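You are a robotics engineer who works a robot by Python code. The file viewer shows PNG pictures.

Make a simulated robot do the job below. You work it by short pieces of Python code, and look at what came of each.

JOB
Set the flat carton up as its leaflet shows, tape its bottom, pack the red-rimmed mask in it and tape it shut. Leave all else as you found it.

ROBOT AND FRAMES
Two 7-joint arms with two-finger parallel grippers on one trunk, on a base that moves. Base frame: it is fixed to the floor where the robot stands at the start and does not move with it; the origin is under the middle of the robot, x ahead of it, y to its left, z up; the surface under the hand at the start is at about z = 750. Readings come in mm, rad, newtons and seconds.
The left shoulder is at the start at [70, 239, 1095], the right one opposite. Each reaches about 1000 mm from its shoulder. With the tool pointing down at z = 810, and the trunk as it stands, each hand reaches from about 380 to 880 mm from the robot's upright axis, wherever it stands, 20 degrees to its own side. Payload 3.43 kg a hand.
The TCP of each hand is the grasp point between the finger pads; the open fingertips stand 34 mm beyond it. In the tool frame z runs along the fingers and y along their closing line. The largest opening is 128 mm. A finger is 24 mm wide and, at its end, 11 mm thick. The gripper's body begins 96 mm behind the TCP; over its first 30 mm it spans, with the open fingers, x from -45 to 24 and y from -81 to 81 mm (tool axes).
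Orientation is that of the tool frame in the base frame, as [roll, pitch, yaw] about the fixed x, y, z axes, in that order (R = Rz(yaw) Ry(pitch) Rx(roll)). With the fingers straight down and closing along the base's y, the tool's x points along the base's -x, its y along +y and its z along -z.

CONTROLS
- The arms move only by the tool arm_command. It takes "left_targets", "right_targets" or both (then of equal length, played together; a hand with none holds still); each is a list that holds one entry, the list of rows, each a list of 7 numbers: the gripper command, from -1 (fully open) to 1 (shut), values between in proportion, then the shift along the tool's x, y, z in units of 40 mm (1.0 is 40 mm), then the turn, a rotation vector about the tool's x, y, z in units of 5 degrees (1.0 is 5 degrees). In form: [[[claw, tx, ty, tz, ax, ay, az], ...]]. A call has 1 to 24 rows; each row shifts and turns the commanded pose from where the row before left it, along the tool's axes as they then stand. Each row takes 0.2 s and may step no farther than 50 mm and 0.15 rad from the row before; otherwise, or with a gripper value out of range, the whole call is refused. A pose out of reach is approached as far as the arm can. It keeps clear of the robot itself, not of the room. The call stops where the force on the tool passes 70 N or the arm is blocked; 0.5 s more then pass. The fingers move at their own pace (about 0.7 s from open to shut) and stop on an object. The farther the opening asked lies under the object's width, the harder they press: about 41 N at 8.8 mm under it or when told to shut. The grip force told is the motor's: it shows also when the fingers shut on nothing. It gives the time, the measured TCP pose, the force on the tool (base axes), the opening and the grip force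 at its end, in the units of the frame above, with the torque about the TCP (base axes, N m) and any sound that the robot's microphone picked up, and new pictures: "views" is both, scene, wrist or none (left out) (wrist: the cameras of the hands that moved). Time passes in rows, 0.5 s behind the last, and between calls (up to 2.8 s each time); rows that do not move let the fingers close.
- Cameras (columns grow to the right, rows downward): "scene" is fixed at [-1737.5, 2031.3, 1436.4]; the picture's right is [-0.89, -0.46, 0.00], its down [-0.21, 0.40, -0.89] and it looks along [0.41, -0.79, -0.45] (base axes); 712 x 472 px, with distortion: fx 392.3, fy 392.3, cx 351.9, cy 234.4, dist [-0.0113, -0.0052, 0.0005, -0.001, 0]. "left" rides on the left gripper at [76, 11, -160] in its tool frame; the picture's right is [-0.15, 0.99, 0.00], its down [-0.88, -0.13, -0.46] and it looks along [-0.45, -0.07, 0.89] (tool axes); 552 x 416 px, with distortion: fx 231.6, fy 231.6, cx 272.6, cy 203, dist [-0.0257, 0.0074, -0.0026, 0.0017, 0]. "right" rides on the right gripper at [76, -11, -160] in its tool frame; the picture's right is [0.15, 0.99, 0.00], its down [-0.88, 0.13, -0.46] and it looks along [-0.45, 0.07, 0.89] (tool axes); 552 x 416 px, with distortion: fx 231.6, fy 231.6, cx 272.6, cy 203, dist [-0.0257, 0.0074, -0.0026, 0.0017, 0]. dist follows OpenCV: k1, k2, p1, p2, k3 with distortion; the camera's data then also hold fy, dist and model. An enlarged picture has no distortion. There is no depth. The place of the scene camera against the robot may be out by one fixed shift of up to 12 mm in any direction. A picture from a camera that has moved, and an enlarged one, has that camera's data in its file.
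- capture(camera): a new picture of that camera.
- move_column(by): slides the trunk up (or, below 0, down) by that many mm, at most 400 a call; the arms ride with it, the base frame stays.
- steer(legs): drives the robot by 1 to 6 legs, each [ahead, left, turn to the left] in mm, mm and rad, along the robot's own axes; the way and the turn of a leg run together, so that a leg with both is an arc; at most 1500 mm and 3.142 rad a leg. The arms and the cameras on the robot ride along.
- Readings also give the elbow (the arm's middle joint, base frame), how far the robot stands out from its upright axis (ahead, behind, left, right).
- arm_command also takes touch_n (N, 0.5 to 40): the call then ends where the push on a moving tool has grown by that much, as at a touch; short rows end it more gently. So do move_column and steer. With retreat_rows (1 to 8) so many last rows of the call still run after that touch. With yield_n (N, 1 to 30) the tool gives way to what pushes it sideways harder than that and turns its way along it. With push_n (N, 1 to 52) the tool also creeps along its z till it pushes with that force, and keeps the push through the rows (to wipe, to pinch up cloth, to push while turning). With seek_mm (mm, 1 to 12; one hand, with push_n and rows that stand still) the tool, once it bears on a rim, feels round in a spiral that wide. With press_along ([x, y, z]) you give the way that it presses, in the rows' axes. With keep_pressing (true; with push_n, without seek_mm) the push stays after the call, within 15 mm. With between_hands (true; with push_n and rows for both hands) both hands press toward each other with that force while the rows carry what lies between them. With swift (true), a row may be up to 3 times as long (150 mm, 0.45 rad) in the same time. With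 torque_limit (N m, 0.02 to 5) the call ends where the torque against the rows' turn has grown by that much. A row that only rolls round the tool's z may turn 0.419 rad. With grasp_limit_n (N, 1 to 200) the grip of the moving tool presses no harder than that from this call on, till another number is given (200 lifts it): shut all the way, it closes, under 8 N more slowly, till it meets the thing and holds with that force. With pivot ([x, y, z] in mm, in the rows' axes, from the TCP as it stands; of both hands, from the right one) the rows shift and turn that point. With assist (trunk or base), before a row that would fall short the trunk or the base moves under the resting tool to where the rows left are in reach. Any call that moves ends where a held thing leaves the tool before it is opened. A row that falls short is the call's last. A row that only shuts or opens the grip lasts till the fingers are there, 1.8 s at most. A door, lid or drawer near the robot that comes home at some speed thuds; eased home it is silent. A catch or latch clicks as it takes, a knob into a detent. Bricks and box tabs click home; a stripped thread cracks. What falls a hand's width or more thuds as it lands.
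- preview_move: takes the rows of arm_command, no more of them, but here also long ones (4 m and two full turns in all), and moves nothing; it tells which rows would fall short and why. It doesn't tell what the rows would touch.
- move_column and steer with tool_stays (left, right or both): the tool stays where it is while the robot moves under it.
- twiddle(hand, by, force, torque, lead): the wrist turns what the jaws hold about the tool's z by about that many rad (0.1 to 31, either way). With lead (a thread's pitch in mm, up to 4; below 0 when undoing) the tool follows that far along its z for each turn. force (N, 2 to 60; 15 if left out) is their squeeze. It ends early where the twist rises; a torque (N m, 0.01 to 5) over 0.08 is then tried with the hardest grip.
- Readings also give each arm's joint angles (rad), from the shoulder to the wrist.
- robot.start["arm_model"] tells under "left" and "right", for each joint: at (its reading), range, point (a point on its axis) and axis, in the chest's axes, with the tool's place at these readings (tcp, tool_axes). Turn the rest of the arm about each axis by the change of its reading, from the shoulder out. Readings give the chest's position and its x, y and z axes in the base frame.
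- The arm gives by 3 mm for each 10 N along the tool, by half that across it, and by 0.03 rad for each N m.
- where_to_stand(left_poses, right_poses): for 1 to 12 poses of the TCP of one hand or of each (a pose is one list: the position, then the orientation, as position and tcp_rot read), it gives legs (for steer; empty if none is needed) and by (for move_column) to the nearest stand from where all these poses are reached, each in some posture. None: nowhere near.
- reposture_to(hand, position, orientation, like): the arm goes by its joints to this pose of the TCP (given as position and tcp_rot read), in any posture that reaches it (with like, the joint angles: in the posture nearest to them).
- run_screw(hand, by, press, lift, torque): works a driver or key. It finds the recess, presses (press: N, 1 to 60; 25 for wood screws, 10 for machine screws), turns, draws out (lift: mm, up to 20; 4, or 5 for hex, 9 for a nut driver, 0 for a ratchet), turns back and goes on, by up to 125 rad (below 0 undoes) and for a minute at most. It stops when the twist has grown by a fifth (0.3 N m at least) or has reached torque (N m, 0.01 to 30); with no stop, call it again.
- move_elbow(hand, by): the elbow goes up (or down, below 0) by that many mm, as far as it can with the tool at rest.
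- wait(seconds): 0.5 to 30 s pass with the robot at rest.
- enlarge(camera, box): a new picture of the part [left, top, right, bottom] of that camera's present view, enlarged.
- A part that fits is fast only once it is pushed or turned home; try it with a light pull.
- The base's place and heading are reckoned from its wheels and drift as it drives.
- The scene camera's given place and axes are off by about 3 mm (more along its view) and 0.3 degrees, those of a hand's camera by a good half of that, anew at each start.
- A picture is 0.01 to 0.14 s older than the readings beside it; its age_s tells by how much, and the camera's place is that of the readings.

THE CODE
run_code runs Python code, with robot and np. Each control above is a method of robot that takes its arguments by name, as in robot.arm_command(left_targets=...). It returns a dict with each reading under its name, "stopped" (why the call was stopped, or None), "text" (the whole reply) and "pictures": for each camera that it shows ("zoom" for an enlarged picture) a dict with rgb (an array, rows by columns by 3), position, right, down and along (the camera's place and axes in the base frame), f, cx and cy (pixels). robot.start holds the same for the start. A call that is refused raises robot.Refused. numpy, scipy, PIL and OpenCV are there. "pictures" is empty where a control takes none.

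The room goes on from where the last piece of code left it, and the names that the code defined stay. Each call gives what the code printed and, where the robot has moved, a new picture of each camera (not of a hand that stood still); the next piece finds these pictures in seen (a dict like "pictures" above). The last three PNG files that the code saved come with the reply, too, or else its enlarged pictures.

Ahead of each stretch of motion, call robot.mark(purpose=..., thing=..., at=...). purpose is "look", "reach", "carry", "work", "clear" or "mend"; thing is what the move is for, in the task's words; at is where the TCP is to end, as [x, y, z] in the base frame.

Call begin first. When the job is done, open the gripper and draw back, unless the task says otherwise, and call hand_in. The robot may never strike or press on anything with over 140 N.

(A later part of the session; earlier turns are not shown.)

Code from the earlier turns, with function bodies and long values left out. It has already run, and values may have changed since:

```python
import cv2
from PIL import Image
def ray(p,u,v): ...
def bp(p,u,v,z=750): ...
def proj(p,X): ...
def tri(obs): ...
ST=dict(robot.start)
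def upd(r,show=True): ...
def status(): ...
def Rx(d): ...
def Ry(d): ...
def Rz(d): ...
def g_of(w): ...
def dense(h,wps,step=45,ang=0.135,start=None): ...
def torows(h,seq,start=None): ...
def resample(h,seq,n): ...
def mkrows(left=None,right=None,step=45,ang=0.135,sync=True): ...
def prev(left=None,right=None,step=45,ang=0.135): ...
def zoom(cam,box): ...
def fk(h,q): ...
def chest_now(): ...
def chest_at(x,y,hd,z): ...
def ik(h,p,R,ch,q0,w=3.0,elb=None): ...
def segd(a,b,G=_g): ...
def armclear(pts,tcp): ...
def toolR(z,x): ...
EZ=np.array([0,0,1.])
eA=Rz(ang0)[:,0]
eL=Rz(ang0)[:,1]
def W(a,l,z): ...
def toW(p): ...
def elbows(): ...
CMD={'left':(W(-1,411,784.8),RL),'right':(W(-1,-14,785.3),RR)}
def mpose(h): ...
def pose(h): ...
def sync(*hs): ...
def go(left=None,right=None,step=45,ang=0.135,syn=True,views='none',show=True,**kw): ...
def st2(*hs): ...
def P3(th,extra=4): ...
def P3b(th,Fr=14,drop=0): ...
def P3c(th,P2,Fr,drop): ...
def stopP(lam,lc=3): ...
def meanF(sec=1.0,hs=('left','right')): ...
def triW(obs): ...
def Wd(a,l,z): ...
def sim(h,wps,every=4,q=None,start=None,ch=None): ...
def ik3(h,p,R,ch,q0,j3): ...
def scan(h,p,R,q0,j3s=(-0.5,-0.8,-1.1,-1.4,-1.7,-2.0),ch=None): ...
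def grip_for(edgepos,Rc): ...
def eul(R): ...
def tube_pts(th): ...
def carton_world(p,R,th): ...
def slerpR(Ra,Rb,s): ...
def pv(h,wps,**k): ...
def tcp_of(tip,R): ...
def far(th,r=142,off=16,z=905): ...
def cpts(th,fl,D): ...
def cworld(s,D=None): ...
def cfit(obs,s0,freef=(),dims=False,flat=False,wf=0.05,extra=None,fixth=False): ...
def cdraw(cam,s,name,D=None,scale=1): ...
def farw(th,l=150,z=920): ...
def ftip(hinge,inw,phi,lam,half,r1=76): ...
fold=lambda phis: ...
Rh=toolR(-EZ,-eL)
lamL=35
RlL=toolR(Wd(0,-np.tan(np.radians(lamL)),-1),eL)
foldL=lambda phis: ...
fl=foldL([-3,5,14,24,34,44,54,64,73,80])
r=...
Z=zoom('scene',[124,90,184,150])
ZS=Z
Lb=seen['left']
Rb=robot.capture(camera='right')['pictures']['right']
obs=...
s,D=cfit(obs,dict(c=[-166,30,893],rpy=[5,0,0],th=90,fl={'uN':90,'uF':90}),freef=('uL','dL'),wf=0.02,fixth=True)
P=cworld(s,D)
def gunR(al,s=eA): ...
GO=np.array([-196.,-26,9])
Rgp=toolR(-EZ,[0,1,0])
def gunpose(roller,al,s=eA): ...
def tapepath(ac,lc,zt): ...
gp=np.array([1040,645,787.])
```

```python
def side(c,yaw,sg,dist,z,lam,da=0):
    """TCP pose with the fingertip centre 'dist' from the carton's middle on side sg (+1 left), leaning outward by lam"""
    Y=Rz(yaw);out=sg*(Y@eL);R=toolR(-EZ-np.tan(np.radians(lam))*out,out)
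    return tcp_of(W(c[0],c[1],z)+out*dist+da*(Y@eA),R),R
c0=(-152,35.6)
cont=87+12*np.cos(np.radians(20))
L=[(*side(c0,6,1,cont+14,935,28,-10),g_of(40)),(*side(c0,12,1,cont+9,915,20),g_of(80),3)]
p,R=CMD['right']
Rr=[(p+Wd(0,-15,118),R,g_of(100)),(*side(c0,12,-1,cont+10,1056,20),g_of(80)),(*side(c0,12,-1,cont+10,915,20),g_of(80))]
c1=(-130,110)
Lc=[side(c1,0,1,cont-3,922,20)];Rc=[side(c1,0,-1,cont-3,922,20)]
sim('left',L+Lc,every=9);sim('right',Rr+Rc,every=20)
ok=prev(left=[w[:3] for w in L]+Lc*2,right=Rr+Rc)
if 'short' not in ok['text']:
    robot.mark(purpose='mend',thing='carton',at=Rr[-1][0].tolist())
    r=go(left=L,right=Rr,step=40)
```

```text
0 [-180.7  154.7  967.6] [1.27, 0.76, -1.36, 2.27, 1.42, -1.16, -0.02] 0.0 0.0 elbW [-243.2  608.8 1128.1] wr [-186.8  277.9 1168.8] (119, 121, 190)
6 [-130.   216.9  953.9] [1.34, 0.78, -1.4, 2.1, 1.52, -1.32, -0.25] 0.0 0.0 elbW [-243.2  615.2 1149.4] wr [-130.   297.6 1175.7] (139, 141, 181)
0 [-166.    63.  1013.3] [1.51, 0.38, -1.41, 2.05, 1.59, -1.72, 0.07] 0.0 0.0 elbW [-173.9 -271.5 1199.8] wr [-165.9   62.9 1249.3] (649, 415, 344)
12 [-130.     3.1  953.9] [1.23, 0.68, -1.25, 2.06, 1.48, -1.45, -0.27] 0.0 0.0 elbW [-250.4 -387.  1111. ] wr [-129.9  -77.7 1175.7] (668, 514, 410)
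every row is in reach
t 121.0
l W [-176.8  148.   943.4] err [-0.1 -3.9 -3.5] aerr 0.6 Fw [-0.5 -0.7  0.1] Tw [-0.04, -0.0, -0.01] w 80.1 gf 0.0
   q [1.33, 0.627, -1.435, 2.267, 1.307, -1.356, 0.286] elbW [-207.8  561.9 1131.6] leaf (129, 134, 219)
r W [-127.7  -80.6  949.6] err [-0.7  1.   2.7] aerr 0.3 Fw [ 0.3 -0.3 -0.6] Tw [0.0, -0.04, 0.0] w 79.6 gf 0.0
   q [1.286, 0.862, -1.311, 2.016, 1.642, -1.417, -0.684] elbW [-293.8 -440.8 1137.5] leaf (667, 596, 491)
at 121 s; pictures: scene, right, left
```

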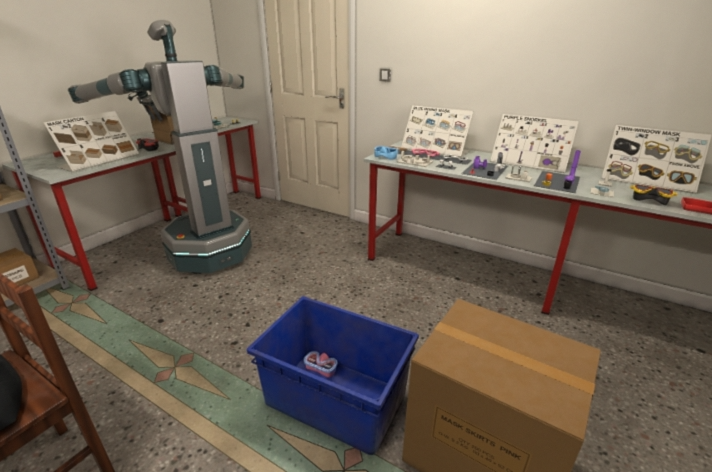

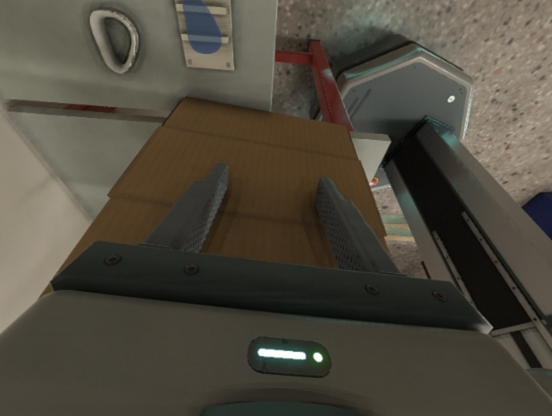

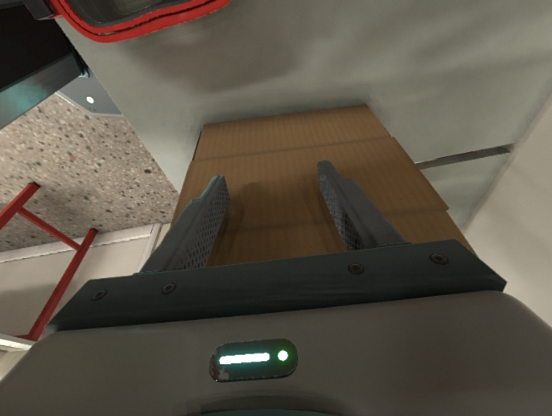

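```python
sync()
Lc_=seen['left'];Rc_=seen['right']
obs=[(Lc_,'tdLN',204,125),(Lc_,'tdLF',365,105),(Lc_,'wdLN',192,161),(Lc_,'wdLF',393,137),(Lc_,'wuLF',448,208),(Rc_,'tdRF',183,97),(Rc_,'tdRN',348,126),(Rc_,'wdRF',162,125),(Rc_,'wdRN',361,160),(Rc_,'wuRF',107,196)]
s,D=cfit(obs,dict(c=[-152,36,892],rpy=[0,0,12],th=90,fl={'uN':72,'uF':72}),flat=1)
c0=tuple(s['c'][:2]);y0=s['rpy'][2]
robot.mark(purpose='mend',thing='carton')
r=go(left=[side(c0,y0,1,cont-5,915,20)],right=[side(c0,y0,-1,cont-5,915,20)],step=1.5,touch_n=6)
```

```text
c [-133.9   34.7  889.8] rpy [ 0.2  0.4 10.2] th 87.9 {'uN': 72.0, 'uF': 72.0} 
res [('tdLN', 2.7), ('tdLF', 1.2), ('wdLN', 2.0), ('wdLF', 1.1), ('wuLF', 1.4), ('tdRF', 4.9), ('tdRN', 4.6), ('wdRF', 2.9), ('wdRN', 3.1), ('wuRF', 2.4)]
t 124.5
l W [-161.4  142.1  947.5] err [0. 0. 0.] aerr 0.0 Fw [-0.5  2.7 -0.1] Tw [0.04, -0.02, 0.07] w 80.1 gf 0.0
   q [1.34, 0.607, -1.429, 2.204, 1.346, -1.354, 0.216] elbW [-202.7  556.  1138.9] leaf (132, 139, 230)
r W [-118.5  -75.5  947.2] err [0. 0. 0.] aerr 0.0 Fw [ 0.5 -1.6  0. ] Tw [-0.06, -0.01, -0.06] w 80.1 gf 0.1
   q [1.286, 0.84, -1.314, 1.995, 1.623, -1.417, -0.663] elbW [-287.4 -435.8 1137.9] leaf (668, 591, 489)
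stopped in row 15 (left hand): the force on the tool changed by as much as was asked; the commanded pose now lies on the row's line, as far along as the tool got
at 125 s; pictures: scene, right, left
```

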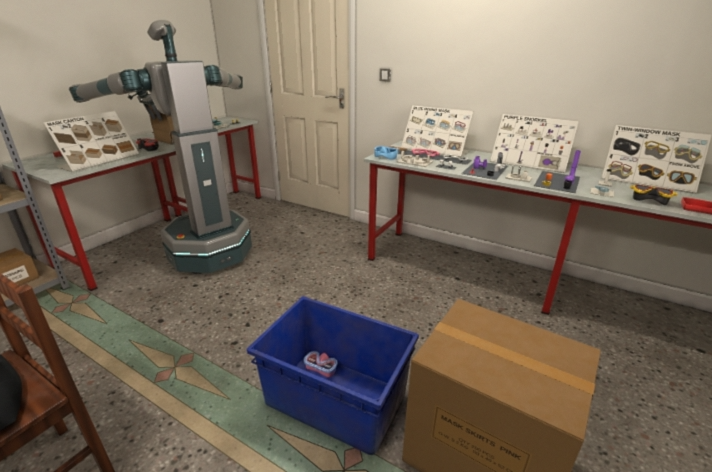

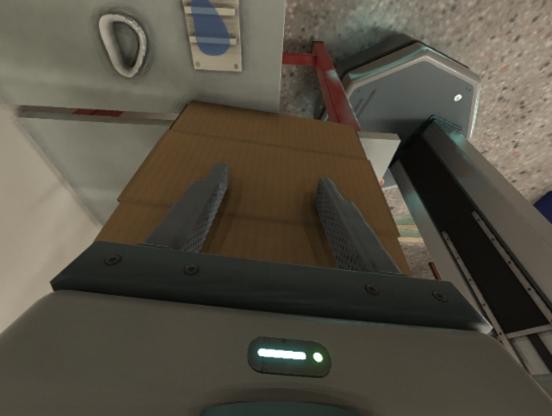

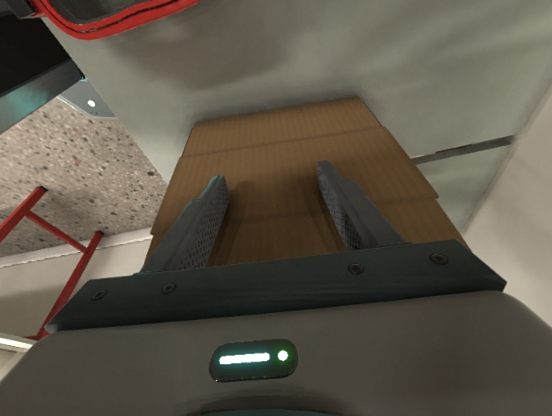

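```python
def both_T(dpos,Rm,piv,sq=0):
    pl,Rl_=CMD['left'];pr,Rr_=CMD['right'];d=(pl-pr);d/=np.linalg.norm(d)
    return (piv+Rm@(pl-d*sq-piv)+dpos,Rm@Rl_),(piv+Rm@(pr+d*sq-piv)+dpos,Rm@Rr_)
piv=W(c0[0],c0[1],900);I3=np.eye(3);dp=W(*c1,900)-piv;Ym=Rz(-11)
steps=[both_T(0*EZ,I3,piv,3),both_T(0*EZ,I3,piv,3),both_T(6*EZ,I3,piv,3),both_T(12*EZ,I3,piv,3)]+[both_T(12*EZ+dp*k/5,Rz(-11*k/5),piv,3) for k in range(1,6)]+[both_T(6*EZ+dp,Ym,piv,3),both_T(1.0*EZ+dp,Ym,piv,3),both_T(1.0*EZ+dp,Ym,piv,3)]
robot.mark(purpose='mend',thing='carton',at=steps[-1][1][0].tolist())
r=go(left=[s_[0] for s_ in steps],right=[s_[1] for s_ in steps])
Z=zoom('scene',[124,90,184,150])
```

```text
t 127.2
l W [-134.2  221.4  949. ] err [2.2 3.8 0.5] aerr 0.5 Fw [ 0.6 11.8  0.3] Tw [0.37, -0.03, 0.03] w 80.1 gf 0.1
   q [1.333, 0.782, -1.393, 2.128, 1.508, -1.342, -0.234] elbW [-247.4  617.2 1145.1] leaf (136, 139, 176)
r W [-135.6   -0.3  948. ] err [ 0.3 -2.2 -0.2] aerr 0.4 Fw [ -0.7 -12.7   0.5] Tw [-0.39, -0.02, 0.0] w 79.8 gf 0.1
   q [1.29, 0.707, -1.332, 2.094, 1.489, -1.4, -0.239] elbW [-252.7 -393.1 1128.1] leaf (667, 514, 412)
at 127 s; pictures: scene, right, left, 161_zoom.png
```

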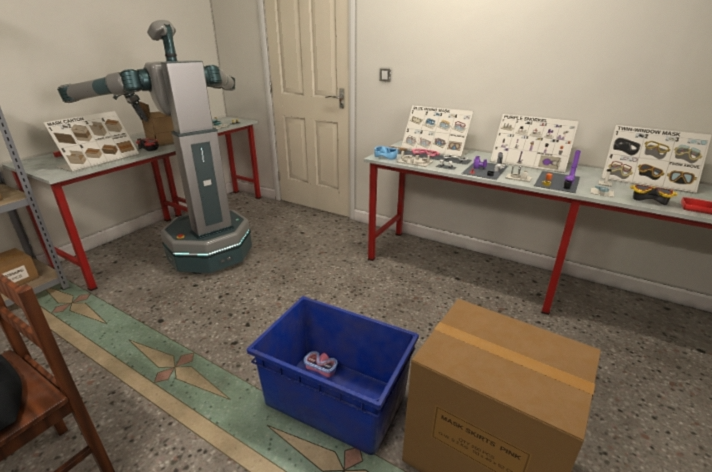

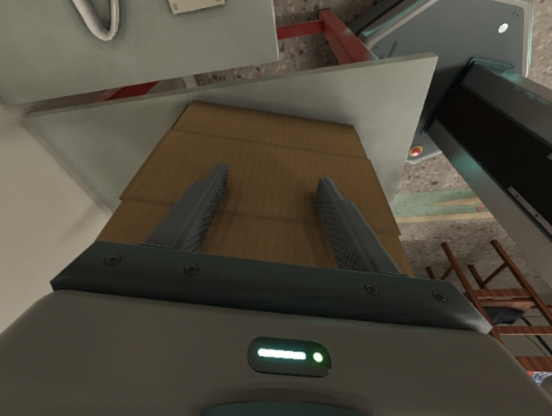

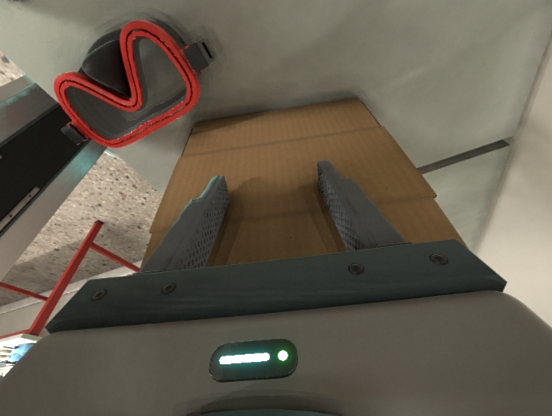

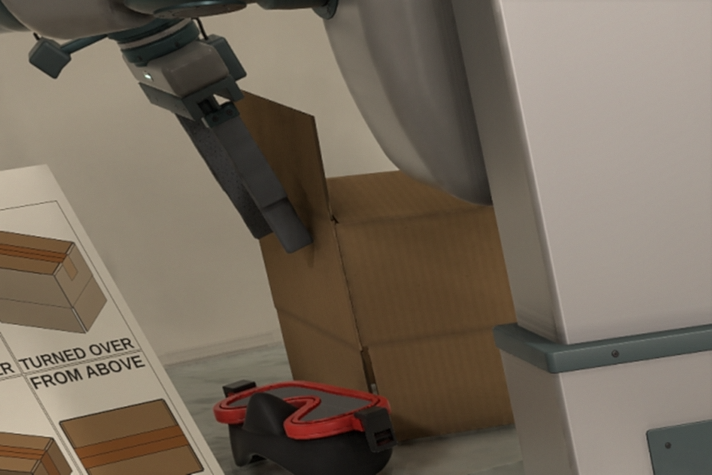

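```python
lamR=20
RlR=toolR(Wd(0,np.tan(np.radians(lamR)),-1),-eL)
hL=W(-131,195.5,946);hR=W(-131,25.5,946)
foldL=lambda phis,r1=78:[(tcp_of(ftip(hL,-eL,f,lamL,12,r1),RlL),RlL) for f in phis]
foldR=lambda phis,r1=78:[(tcp_of(ftip(hR,eL,f,lamR,12,r1),RlR),RlR) for f in phis]
a,b=both_T(0*EZ,I3,piv,-11)
robot.mark(purpose='reach',thing='long flaps of the carton',at=foldR([-6])[0][0].tolist())
r=go(left=[(*a,None,2),(*foldL([-6])[0],g_of(60),3)],right=[(*b,None,2),(*foldR([-6])[0],g_of(60),3)])
robot.mark(purpose='work',thing='long flaps of the carton',at=foldR([90])[0][0].tolist())
ph=list(range(-3,46,3))
r=go(left=foldL(ph),right=foldR(ph),touch_n=8)
Z=zoom('scene',[124,90,184,150])
```

```text
t 129.8
l W [-130.1  235.1 1042.7] err [ 0.9  0.2 -1.6] aerr 0.5 Fw [-0.1  0.5  0. ] Tw [0.02, 0.02, -0.04] w 60.0 gf 0.0
   q [1.356, 0.93, -1.225, 2.121, 1.785, -1.211, -0.405] elbW [-288.4  666.5 1166.7] leaf (152, 153, 180)
r W [-130.5   -7.  1050.5] err [ 0.5  0.5 -0.7] aerr 0.4 Fw [ 0.7  0.7 -0.4] Tw [0.0, -0.01, 0.01] w 59.9 gf 0.1
   q [1.45, 0.714, -1.241, 2.08, 1.689, -1.487, -0.223] elbW [-244.1 -393.7 1185.5] leaf (667, 562, 421)
t 131.8
l W [-129.7  218.2 1042.7] err [0. 0. 0.] aerr 0.0 Fw [1.3 2.1 1.1] Tw [0.05, -0.01, 0.01] w 60.0 gf 0.0
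   q [1.361, 0.887, -1.229, 2.124, 1.758, -1.211, -0.358] elbW [-275.5  652.7 1164.4] leaf (152, 152, 193)
r W [-131.    11.8 1051. ] err [0. 0. 0.] aerr 0.0 Fw [ 0.9 -3.1  0. ] Tw [-0.05, 0.02, -0.02] w 59.9 gf 0.0
   q [1.456, 0.67, -1.246, 2.073, 1.676, -1.489, -0.188] elbW [-233.5 -380.6 1183.9] leaf (667, 546, 403)
stopped in row 7 (left hand): the force on the tool changed by as much as was asked; the commanded pose now lies on the row's line, as far along as the tool got
at 132 s; pictures: scene, right, left, 165_zoom.png
```

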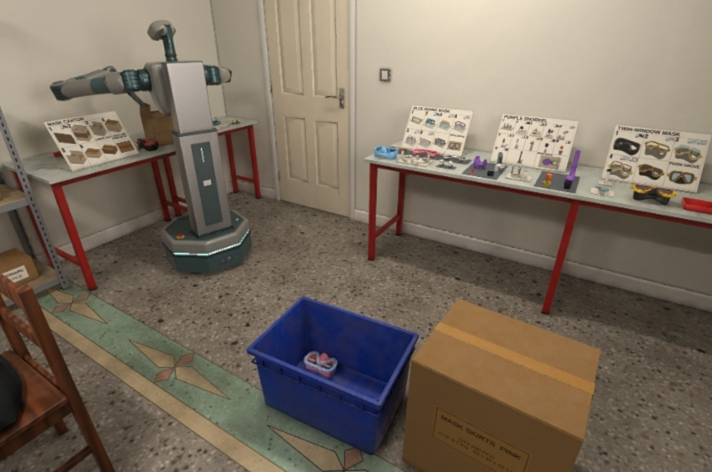

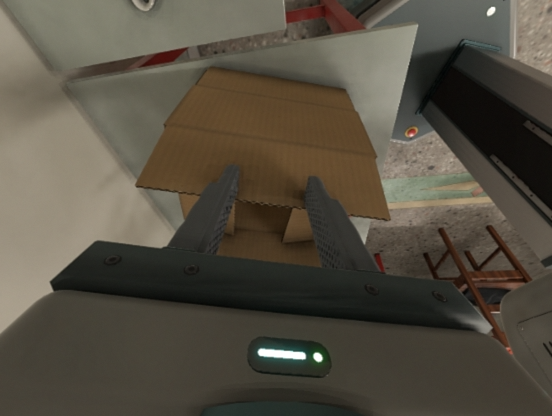

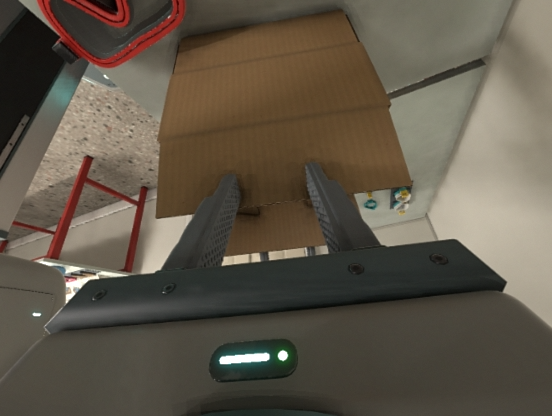

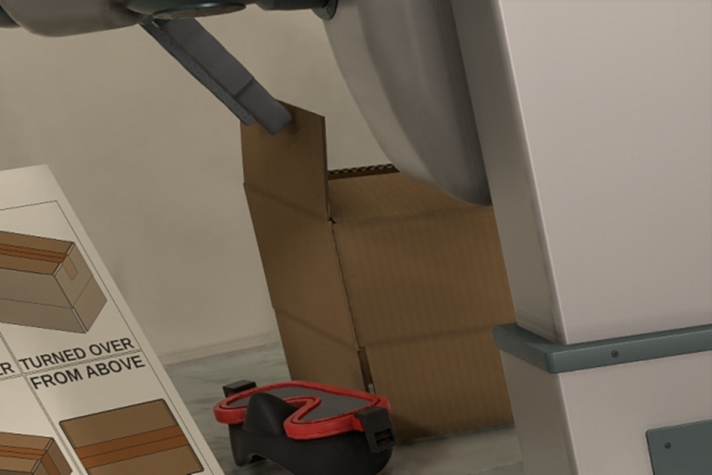

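```python
def leanL(lam): return toolR(Wd(0,-np.tan(np.radians(lam)),-1),eL)
def etip(hinge,inw,phi,lam,dl=0,e=5):
    f=np.radians(phi);u=np.radians(lam)
    if phi+lam<=90:
        E=hinge+inw*((86-dl)*np.sin(f)-2*np.cos(f))+EZ*((86-dl)*np.cos(f)+2*np.sin(f))
        return E-e*(inw*np.cos(u)+EZ*np.sin(u))
    r2=86-dl-12-e
    C=hinge+inw*(r2*np.sin(f)-2*np.cos(f))+EZ*(r2*np.cos(f)+2*np.sin(f))
    return C+12*(inw*np.cos(u)+EZ*np.sin(u))
pr,Rr_=CMD['right'];pl,Rl_=CMD['left']
Rr=[(pr-16*eL+6*EZ,Rr_),(tcp_of(W(-130,20,1056),Rr_),slerpR(Rr_,Rh,0.4),g_of(100)),(tcp_of(W(-129,70,1040),Rh),Rh),(tcp_of(W(-129,72,975),Rh),Rh),(tcp_of(W(-129,72,937),Rh),Rh,None,2)]
L=[(pl+18*eL+6*EZ,Rl_),(tcp_of(W(-130,212,1052),leanL(24)),leanL(24)),(tcp_of(etip(hL,-eL,0,20,-9),leanL(20)),leanL(20))]
robot.mark(purpose='reach',thing='flaps of the carton',at=Rr[-1][0].tolist())
r=go(left=L,right=Rr,step=35)
```

```text
t 134.8
l W [-132.5  212.5 1071.5] err [-1.5 -1.3  0.3] aerr 0.4 Fw [ 0.6 -0.4  0.4] Tw [0.02, -0.02, 0.03] w 60.0 gf 0.0
   q [1.541, 0.747, -1.297, 2.101, 1.744, -1.457, -0.187] elbW [-229.3  608.3 1215.2] leaf (199, 208, 219)
r W [-127.3   72.4  971.6] err [1.7 0.4 0.6] aerr 0.4 Fw [0.7 0.2 1.4] Tw [0.03, -0.04, -0.02] w 100.2 gf 0.7
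   q [1.496, 0.368, -1.497, 1.943, 1.518, -1.632, -0.026] elbW [-172.6 -267.9 1191. ] leaf (645, 396, 345)
at 135 s; pictures: scene, right, left
```

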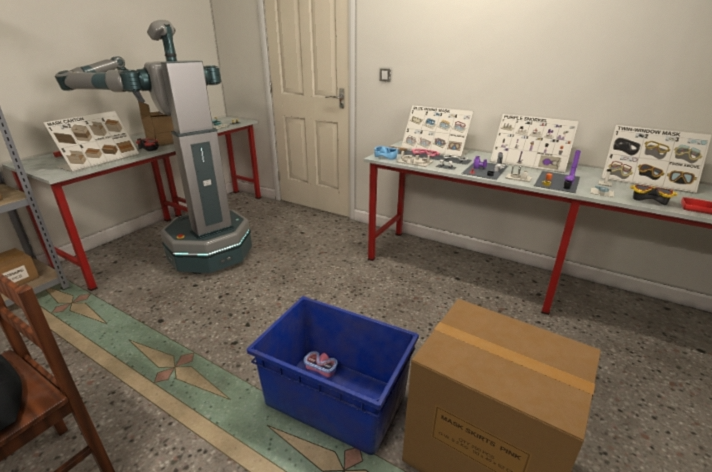

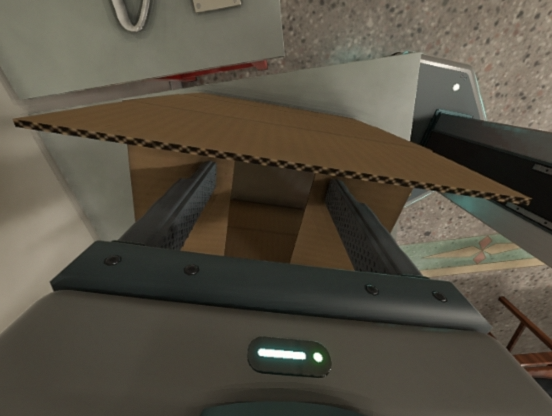

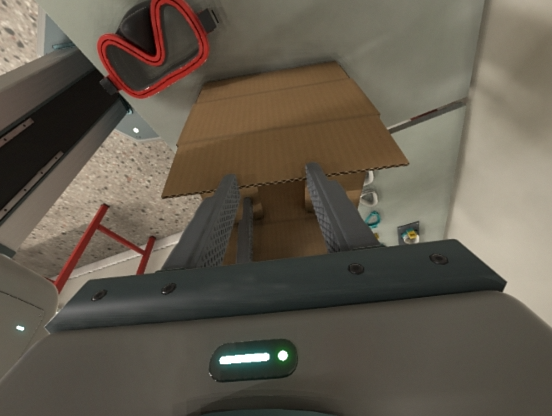

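```python
Ld=seen['left'];Rd=seen['right']
ZS=zoom('scene',[124,90,184,150])
obs=[(Ld,'tuLN',162,196),(Ld,'tuLF',409,164),(Ld,'wuLN',177,146),(Ld,'wuLF',381,114),(Ld,'tdLF',335,61),(Ld,'tdLN',206,82),(Rd,'tuRF',14,122),(Rd,'tuRN',531,202)]
s,D=cfit(obs,dict(c=[-129,110,892],rpy=[0,0,0],th=90,fl={'uN':95,'uF':95}),freef=('uL','uR'),flat=1,fixth=True)
P=cworld(s,D);print({k:toW(P[k]) for k in('tuLN','tuLF','wuLN','wuLF','tuRN','tuRF')})
cdraw(ZS,s,'c.png')
```

```text
c [-126.2  113.2  891.6] rpy [ 0.3 -0.1 -0.6] th 89.7 {'uN': 95.0, 'uF': 95.0, 'uL': 1.9, 'uR': -1.8} 
res [('tuLN', 0.7), ('tuLF', 0.2), ('wuLN', 1.6), ('wuLF', 2.1), ('tdLF', 1.2), ('tdLN', 2.7), ('tuRF', 2.0), ('tuRN', 2.1)]
{'tuLN': array([-241.9,  196. , 1033.9]), 'tuLF': array([  -8. ,  193.3, 1034.1]), 'wuLN': array([-245.3,  199.3,  947.9]), 'wuLF': array([ -4.3, 196.6, 948.2]), 'tuRN': array([-244.9,   26.1, 1033.1]), 'tuRF': array([ -10.9,   23.5, 1033.3])}
at 135 s; pictures: c.png
```

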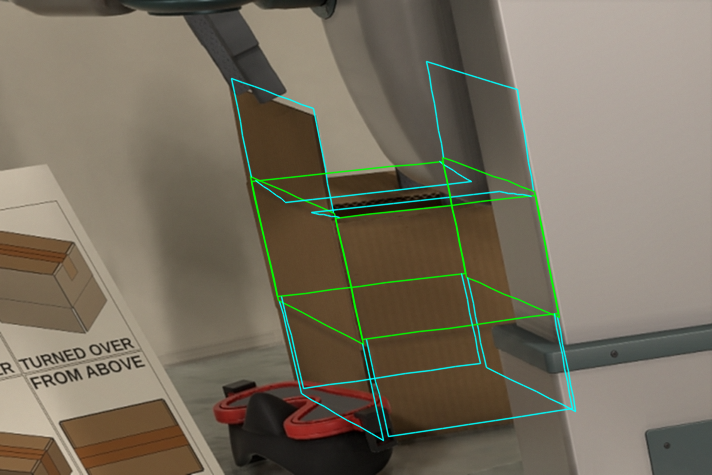

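```python
sync('left')
robot.mark(purpose='work',thing='long flap of the carton')
p,R=CMD['left']
r=go(left=[(p+Wd(4,0.5,-14),leanL(20))],step=1.0,touch_n=3.5)
p,R=CMD['left'];tipn=toW(p+R[:,2]*34);print('tip',tipn)
hL=W(-127,196.5,947)
dz=tipn[2]-toW(etip(hL,-eL,1,20))[2];print('dz',dz)
if r['stopped'] and abs(dz)<6:
    hL=hL+dz*EZ
    wp=lambda f,lam,dl:(tcp_of(etip(hL,-eL,f,lam,dl),leanL(lam)),leanL(lam))
    r=go(left=[wp(1,20,2),wp(4,20,2.5),wp(8,20,2.5),wp(13,20,2.5),wp(18,20,2.5),wp(24,20,2.5),wp(30,20,2.5),(None,None,None,3)]);st2('right')
    Z=zoom('scene',[124,90,184,150])
```

```text
t 138.2
l W [-127.5  215.7 1061.7] err [0. 0. 0.] aerr 0.0 Fw [-1.1  0.4  0.5] Tw [-0.02, 0.02, -0.06] w 60.2 gf 0.1
   q [1.522, 0.75, -1.302, 2.093, 1.724, -1.447, -0.195] elbW [-232.6  607.8 1207.7] leaf (193, 202, 216)
stopped in row 15 (left hand): the force on the tool changed by as much as was asked; the commanded pose now lies on the row's line, as far along as the tool got
tip [-127.6  203.9 1029.8]
dz -1.5151516432615608
t 140.3
l W [-126.2  171.1 1051.2] err [ 0.8 -1.7  2.2] aerr 0.3 Fw [1.2 3.9 4.7] Tw [0.0, 0.09, -0.05] w 60.3 gf 0.1
   q [1.513, 0.649, -1.325, 2.075, 1.669, -1.435, -0.12] elbW [-204.7  572.9 1205.9] leaf (190, 201, 250)
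t 140.3
r W [-127.5   72.   971.8] err [1.5 0.  0.8] aerr 0.3 Fw [-0.6 -2.   1.7] Tw [-0.09, 0.02, -0.04] w 99.8 gf 0.1
   q [1.496, 0.368, -1.497, 1.943, 1.52, -1.634, -0.026] elbW [-173.8 -264.2 1190.7] leaf (645, 396, 345)
at 140 s; pictures: scene, left, 172_zoom.png
```

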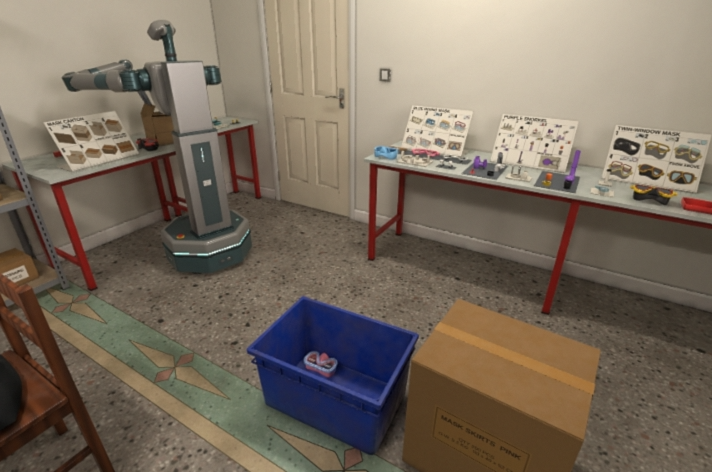

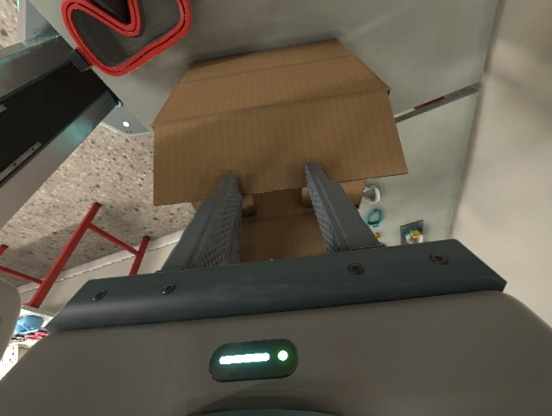

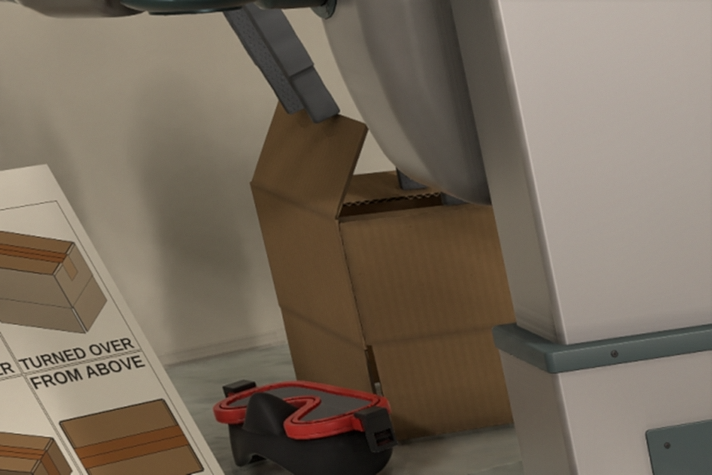

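```python
r=go(left=[wp(36,21,2.5),wp(42,22,2.5),wp(48,23,2.5),wp(54,24,2),wp(60,26,2),(None,None,None,3)]);st2('right')
Z=zoom('scene',[124,90,184,150])
```

```text
t 142.0
l W [-126.9  141.5 1020. ] err [ 0.1 -2.6  2.4] aerr 0.1 Fw [0.2 2.3 3.1] Tw [-0.0, 0.09, -0.05] w 60.3 gf 0.0
   q [1.417, 0.637, -1.321, 2.079, 1.592, -1.318, -0.127] elbW [-207.2  569.1 1170.3] leaf (160, 168, 256)
t 142.0
r W [-127.5   72.   971.8] err [1.5 0.  0.8] aerr 0.4 Fw [-0.1 -2.2  0.8] Tw [-0.07, 0.05, -0.01] w 99.8 gf 0.1
   q [1.496, 0.368, -1.497, 1.943, 1.52, -1.634, -0.024] elbW [-173.8 -264.2 1190.7] leaf (645, 396, 345)
at 142 s; pictures: scene, left, 175_zoom.png
```

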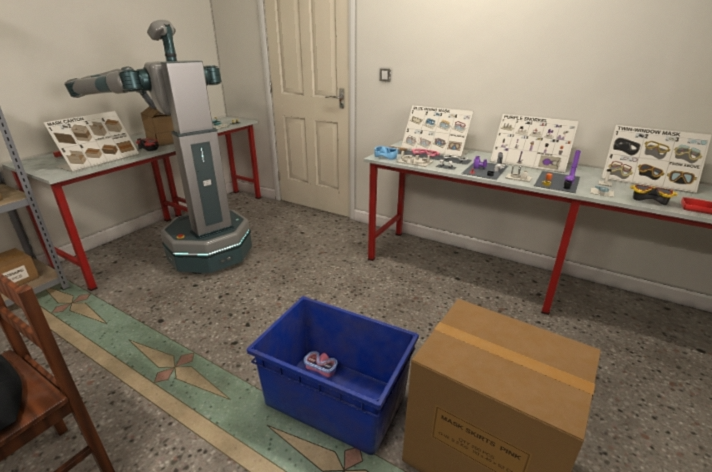

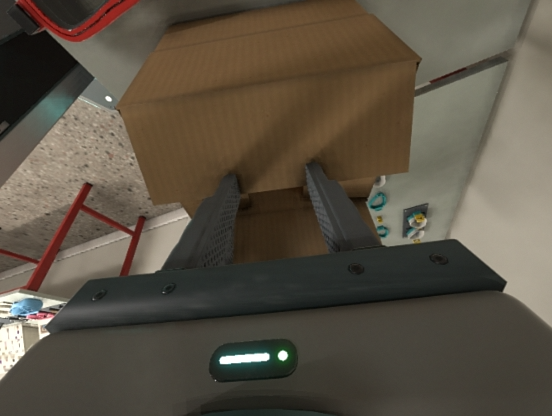

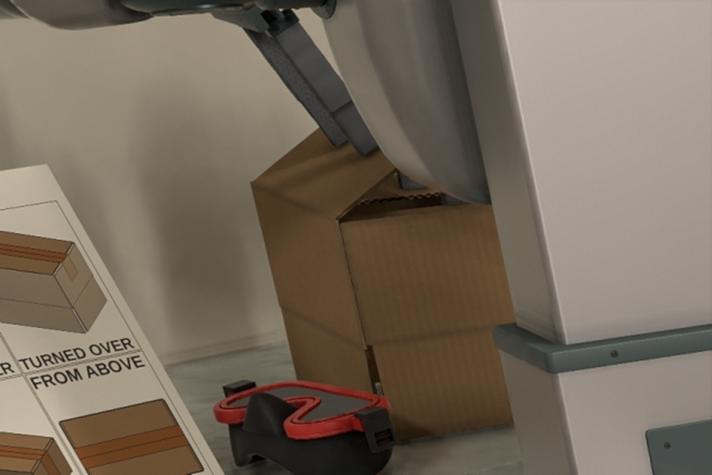

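```python
r=go(left=[wp(66,28,3),wp(72,31,5),wp(78,33,7),wp(84,35,9)],show=False)
r=go(left=[(CMD['left'][0]-20*EZ,None)],step=1.5,touch_n=7);st2('right')
p,R=mpose('left');print('outer corner',toW(p+R@np.array([12,0,34])),'inner',toW(p+R@np.array([-12,0,34])))
Z=zoom('scene',[124,90,184,150])
```

```text
t 145.9
l W [-126.6  142.4  983.1] err [0. 0. 0.] aerr 0.0 Fw [-0.  -1.3  3.6] Tw [-0.08, 0.07, 0.01] w 60.3 gf 0.1
   q [1.269, 0.717, -1.29, 2.096, 1.546, -1.143, -0.236] elbW [-236.7  596.3 1121.9] leaf (116, 119, 217)
stopped in row 10 (left hand): the force on the tool changed by as much as was asked; the commanded pose now lies on the row's line, as far along as the tool got
t 145.9
r W [-127.6   72.3  971.7] err [1.4 0.3 0.7] aerr 0.4 Fw [0.6 1.1 1.5] Tw [0.04, -0.0, -0.02] w 99.8 gf 0.1
   q [1.494, 0.368, -1.497, 1.943, 1.52, -1.632, -0.026] elbW [-175.6 -263.1 1188.9] leaf (645, 396, 345)
outer corner [-126.5  132.3  948.5] inner [-126.5  112.8  962.5]
at 146 s; pictures: scene, left, 179_zoom.png
```

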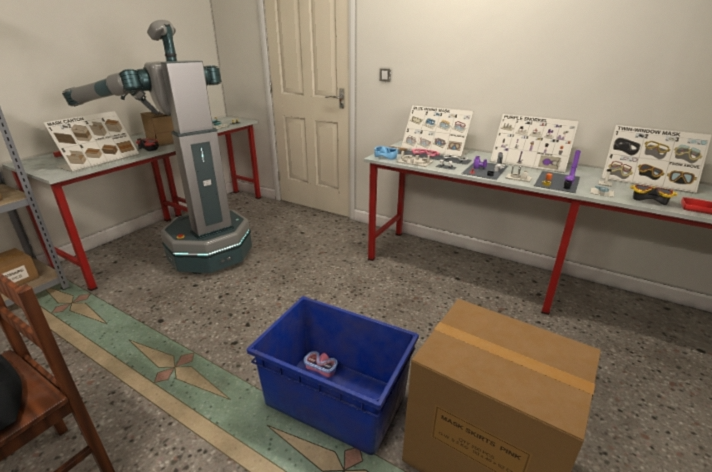

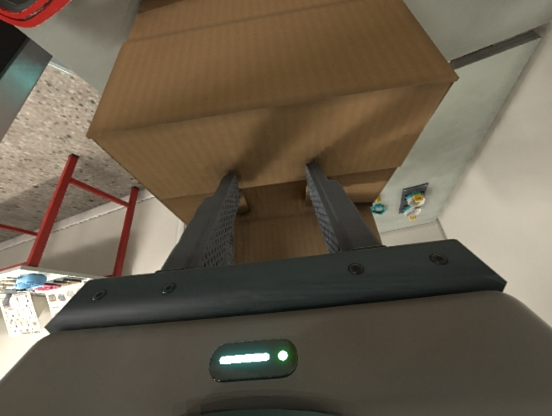

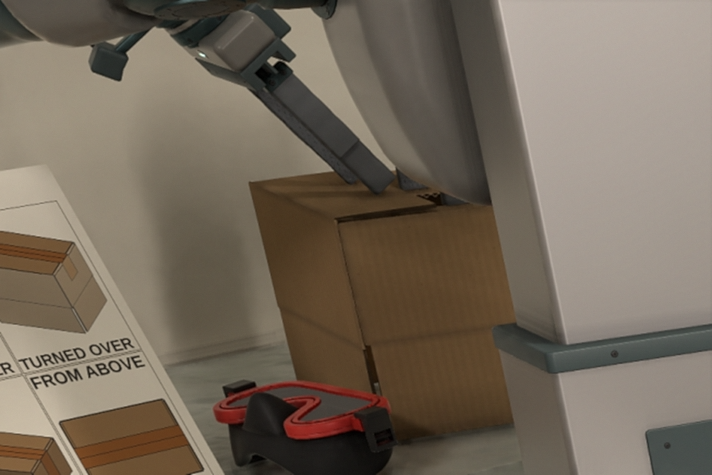

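```python
def leanR(lam): return toolR(Wd(0,np.tan(np.radians(lam)),-1),-eL)
p,R=CMD['left']
robot.mark(purpose='work',thing='long flap of the carton',at=(p+4*eL-2.5*EZ).tolist())
r=go(left=[(p+4*eL,R,None,2),(p+4*eL-2.5*EZ,R,None,1),(None,None,None,1)])
hR=W(-48,26.5,945.5)
wr=lambda f,lam,dl:(tcp_of(etip(hR,eL,f,lam,dl,e=0),leanR(lam)),leanR(lam))
p,R=CMD['right']
Rr=[(p+Wd(0,-4,60),R),(tcp_of(W(-115,55,1052),leanR(8)),leanR(8)),(tcp_of(W(-70,32,1054),leanR(17)),leanR(17),1.0,2),(*wr(-1,20,-10),1.0,2)]
if pv('right',[w[:3] for w in Rr]+[wr(45,17,2),wr(90,12,0)]):
    robot.mark(purpose='reach',thing='long flap of the carton',at=Rr[-1][0].tolist())
    r=go(right=Rr,step=35);st2('left')
```

```text
t 146.9
l W [-127.2  146.8  982.5] err [-0.6  0.4  1.9] aerr 0.3 Fw [-0.7 -1.8  4.4] Tw [-0.13, 0.04, 0.07] w 60.3 gf 0.1
   q [1.265, 0.726, -1.29, 2.098, 1.546, -1.145, -0.241] elbW [-237.2  599.1 1124. ] leaf (115, 118, 214)
every row is in reach
t 149.1
r W [ -46.8    9.  1072.5] err [ 1.2 -2.2 -0.9] aerr 0.5 Fw [-0.7 -0.7  0.8] Tw [0.01, 0.01, 0.03] w 0.2 gf 31.7
   q [1.491, 0.59, -1.241, 1.775, 1.703, -1.536, -0.401] elbW [-213.8 -353.  1197.1] leaf (669, 581, 436)
t 149.1
l W [-126.4  147.5  982.3] err [0.1 1.1 1.7] aerr 0.6 Fw [-0.2 -0.2  6.2] Tw [-0.08, 0.01, 0.03] w 60.3 gf 0.0
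   q [1.262, 0.726, -1.293, 2.098, 1.541, -1.145, -0.243] elbW [-236.   599.7 1121.9] leaf (119, 122, 215)
at 149 s; pictures: scene, right, left
```

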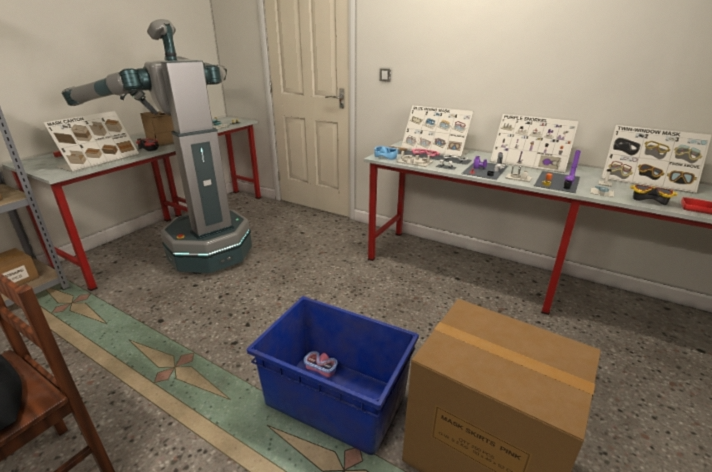

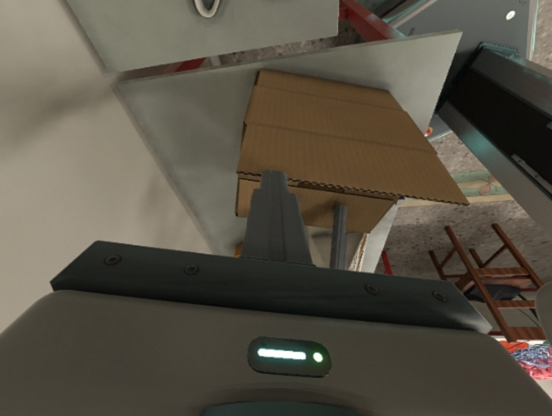

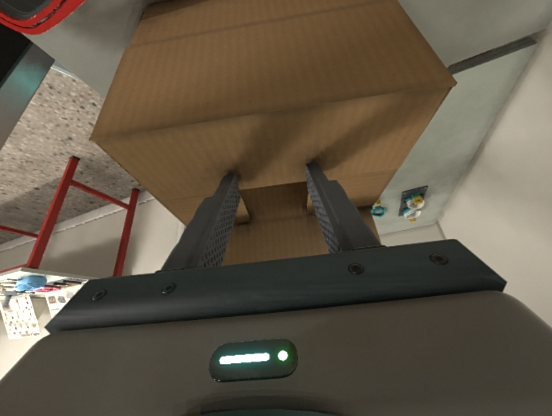

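```python
Le=seen['left'];Re=seen['right']
obs=[(Le,'wuLN',90,139),(Le,'wuLF',455,84),(Re,'tuRF',236,171),(Re,'tuRN',469,205),(Re,'wuRF',244,123),(Re,'tdRF',259,70),(Re,'tdRN',387,91),(Re,'wuLF',235,215)]
s,D=cfit(obs,dict(c=[-127,113,891],rpy=[0,0,0],th=90,fl={'uN':90,'uF':90,'uL':90}),freef=('uR',),flat=1,fixth=True)
P=cworld(s,D);print({k:toW(P[k]) for k in('tuLN','tuLF','wuLN','wuLF','tuRN','tuRF','wuRF','wuRN')})
```

```text
c [-127.1  111.1  891. ] rpy [ 0.1 -0.1 -0.9] th 89.6 {'uN': 90.0, 'uF': 90.0, 'uL': 90.0, 'uR': -1.3} 
res [('wuLN', 0.5), ('wuLF', 1.9), ('tuRF', 1.4), ('tuRN', 0.9), ('wuRF', 2.0), ('tdRF', 3.1), ('tdRN', 2.1), ('wuLF', 2.7)]
{'tuLN': array([-243.7,  111.8,  946.8]), 'tuLF': array([ -9.7, 108.1, 947.2]), 'wuLN': array([-245.8,  197.8,  947. ]), 'wuLF': array([ -4.9, 194. , 947.4]), 'tuRN': array([-246.3,   25.7, 1032.6]), 'tuRF': array([ -12.4,   22. , 1033. ]), 'wuRF': array([ -8.7,  24.1, 947.1]), 'wuRN': array([-249.6,   27.9,  946.6])}
at 149 s; pictures: none, as the robot has not moved
```

```python
sync('right')
robot.mark(purpose='work',thing='long flap of the carton')
p,R=CMD['right']
r=go(right=[(p+Wd(-1,0,-14),leanR(20))],step=1.0,touch_n=3.5)
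p,R=CMD['right'];tipn=toW(p+R[:,2]*34);print('tip',tipn)
hR=W(-48,24.7,946)
dz=tipn[2]-toW(etip(hR,eL,-1,20,e=0))[2];print('dz',dz)
if r['stopped'] and abs(dz)<6:
    hR=hR+dz*EZ
    pl,Rl_=CMD['left']
    r=go(left=[(pl-2*EZ,Rl_,None,1)],right=[wr(0,20,2.5),wr(3,20,3.5),wr(7,20,3.5),wr(12,20,3.5),wr(18,20,3),wr(24,20,3),wr(30,19,2.5),wr(37,18,2.5),wr(44,17,2.5),wr(51,16,2),wr(58,15,2),(None,None,None,2)],syn=False)
    Z=zoom('scene',[124,90,184,150])
```

```text
t 152.2
r W [ -49.9   10.3 1064.1] err [0. 0. 0.] aerr 0.0 Fw [-1.6  0.5  0.7] Tw [-0.0, 0.03, 0.03] w 0.2 gf 32.1
   q [1.475, 0.593, -1.244, 1.784, 1.691, -1.527, -0.4] elbW [-216.3 -355.5 1194.7] leaf (669, 576, 433)
stopped in row 13 (right hand): the force on the tool changed by as much as was asked; the commanded pose now lies on the row's line, as far along as the tool got
tip [ -49.9   22.2 1032.2]
dz 0.29182936513802815
t 155.0
l W [-127.1  149.6  983.7] err [-0.5  3.2  5.1] aerr 0.4 Fw [0.5 0.5 3.4] Tw [0.05, 0.04, 0.02] w 60.3 gf 0.1
   q [1.26, 0.728, -1.29, 2.096, 1.543, -1.143, -0.244] elbW [-239.5  601.7 1123.8] leaf (117, 120, 213)
r W [ -46.9   86.3 1028.7] err [1.1 0.3 3.4] aerr 0.4 Fw [-2.2 -1.7  3.2] Tw [-0.03, 0.05, -0.01] w 0.2 gf 31.3
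   q [1.471, 0.403, -1.326, 1.716, 1.581, -1.539, -0.295] elbW [-177.8 -280.9 1191.5] leaf (652, 482, 364)
at 155 s; pictures: scene, right, 187_zoom.png
```

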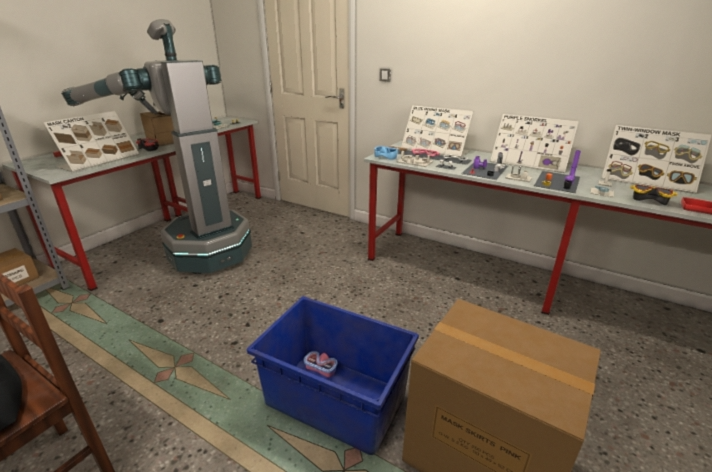

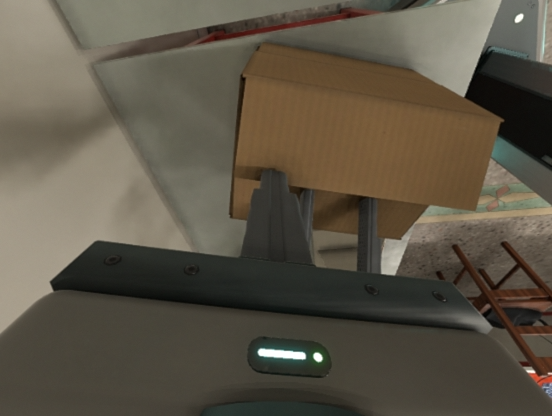

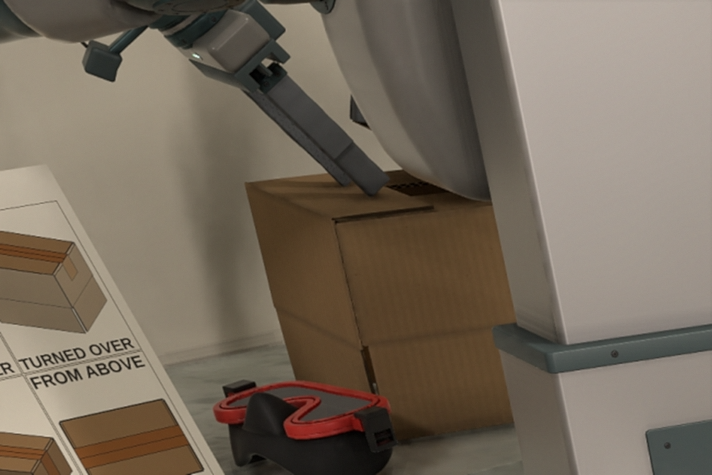

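```python
hR=hR+2*eL
r=go(right=[wr(65,14,2),wr(72,13,1),wr(78,12,0),wr(83,12,0)],show=False)
r=go(right=[(CMD['right'][0]-20*EZ+0.6*eL,None)],step=1.5,touch_n=7);st2('left')
p,R=mpose('right');print('outer corner',toW(p+R@np.array([12,0,34])),'inner',toW(p+R@np.array([-12,0,34])))
ZR=zoom('right',[210,110,430,275])
```

```text
t 159.0
r W [-46.3 105.  985.6] err [0. 0. 0.] aerr 0.0 Fw [-1.1 -1.5  2.7] Tw [0.01, 0.01, -0.01] w 0.2 gf 32.1
   q [1.435, 0.342, -1.381, 1.681, 1.508, -1.531, -0.276] elbW [-174.5 -251.7 1170.9] leaf (639, 438, 350)
stopped in row 12 (right hand): the force on the tool changed by as much as was asked; the commanded pose now lies on the row's line, as far along as the tool got
t 159.0
l W [-126.3  149.1  985. ] err [0.3 2.7 6.4] aerr 0.4 Fw [-0.5  0.4  3.4] Tw [-0.0, 0.04, -0.01] w 60.3 gf 0.0
   q [1.264, 0.728, -1.288, 2.096, 1.548, -1.147, -0.244] elbW [-236.3  602.3 1127.8] leaf (119, 121, 214)
outer corner [-46.2 100.1 949.9] inner [-46.3 123.6 954.7]
at 159 s; pictures: scene, right, 191_zoom.png
```

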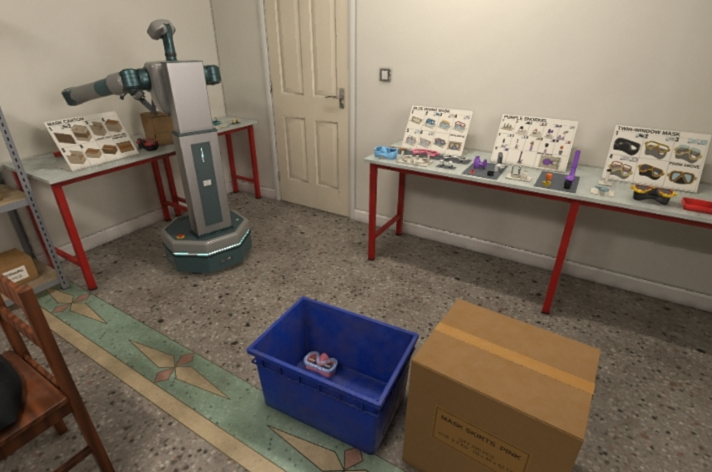

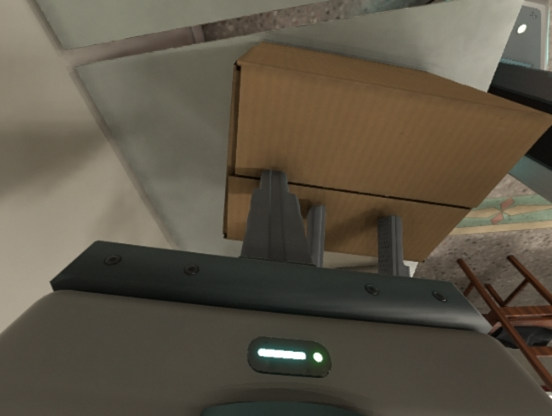

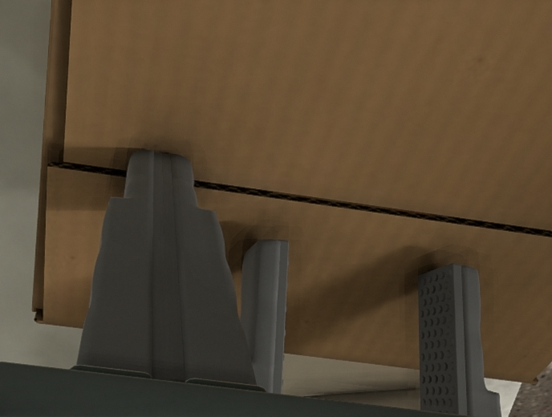

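```python
print(toW(bp(ZR,54,165,949)),toW(bp(ZR,552,233,949)),toW(bp(seen['right'],472,208,949)))
sync()
robot.mark(purpose='work',thing='long flaps of the carton',at=CMD['right'][0].tolist())
r=go(right=[(None,None,None,5)],push_n=12,keep_pressing=True,press_along=(CMD['right'][1].T@(-EZ)).tolist());st2('left')
```

```text
[ -8.7 112.1 949. ] [-199.4  111.   949. ] [-242.8  110.8  949. ]
t 160.1
r W [-45.1 104.9 983.9] err [0. 0. 0.] aerr 0.0 Fw [-0.2 -1.  11.7] Tw [-0.11, 0.01, 0.0] w 0.2 gf 31.7
   q [1.431, 0.344, -1.381, 1.682, 1.501, -1.529, -0.276] elbW [-172.9 -254.3 1170.5] leaf (640, 438, 351)
t 160.1
l W [-126.3  149.   984.5] err [ 0.  -0.1 -0.5] aerr 0.1 Fw [0.5 0.5 3.3] Tw [-0.02, 0.02, -0.01] w 60.3 gf 0.1
   q [1.264, 0.726, -1.29, 2.094, 1.546, -1.147, -0.248] elbW [-236.3  602.3 1127.8] leaf (119, 121, 215)
at 160 s; pictures: scene
```

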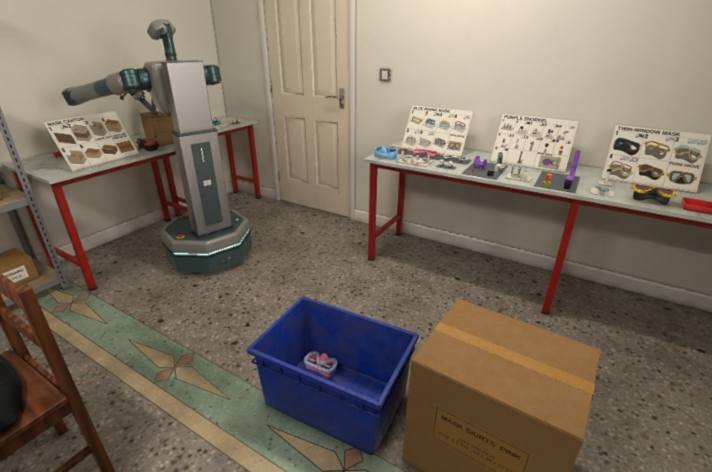

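```python
robot.mark(purpose='clear',thing='carton',at=(CMD['left'][0]+90*EZ).tolist())
r=upd(robot.move_column(by=90,tool_stays='right'),False);print(r['stopped'],ST['chest position'],[l for l in r['text'].split('\n') if 'hand' in l]);st2()
sync()
```

```text
None [318.0, 288.7, 1310.0] []
t 162.1
l W [-126.2  147.6 1072.4] err [ 0.2 -1.5 87.4] aerr 0.1 Fw [0.9 0.2 0.5] Tw [0.0, -0.01, -0.02] w 60.3 gf 0.1
   q [1.258, 0.726, -1.29, 2.093, 1.543, -1.147, -0.248] elbW [-234.4  601.6 1213.8] leaf (205, 205, 261)
r W [-46.3 105.6 983.2] err [-1.2  0.7 -0.7] aerr 0.1 Fw [-1.1 -0.8 13.4] Tw [-0.07, 0.06, 0.0] w 0.2 gf 32.1
   q [1.312, 0.342, -1.45, 1.649, 1.386, -1.424, -0.312] elbW [-181.8 -254.6 1205.4] leaf (660, 438, 350)
at 162 s; pictures: scene, left
```

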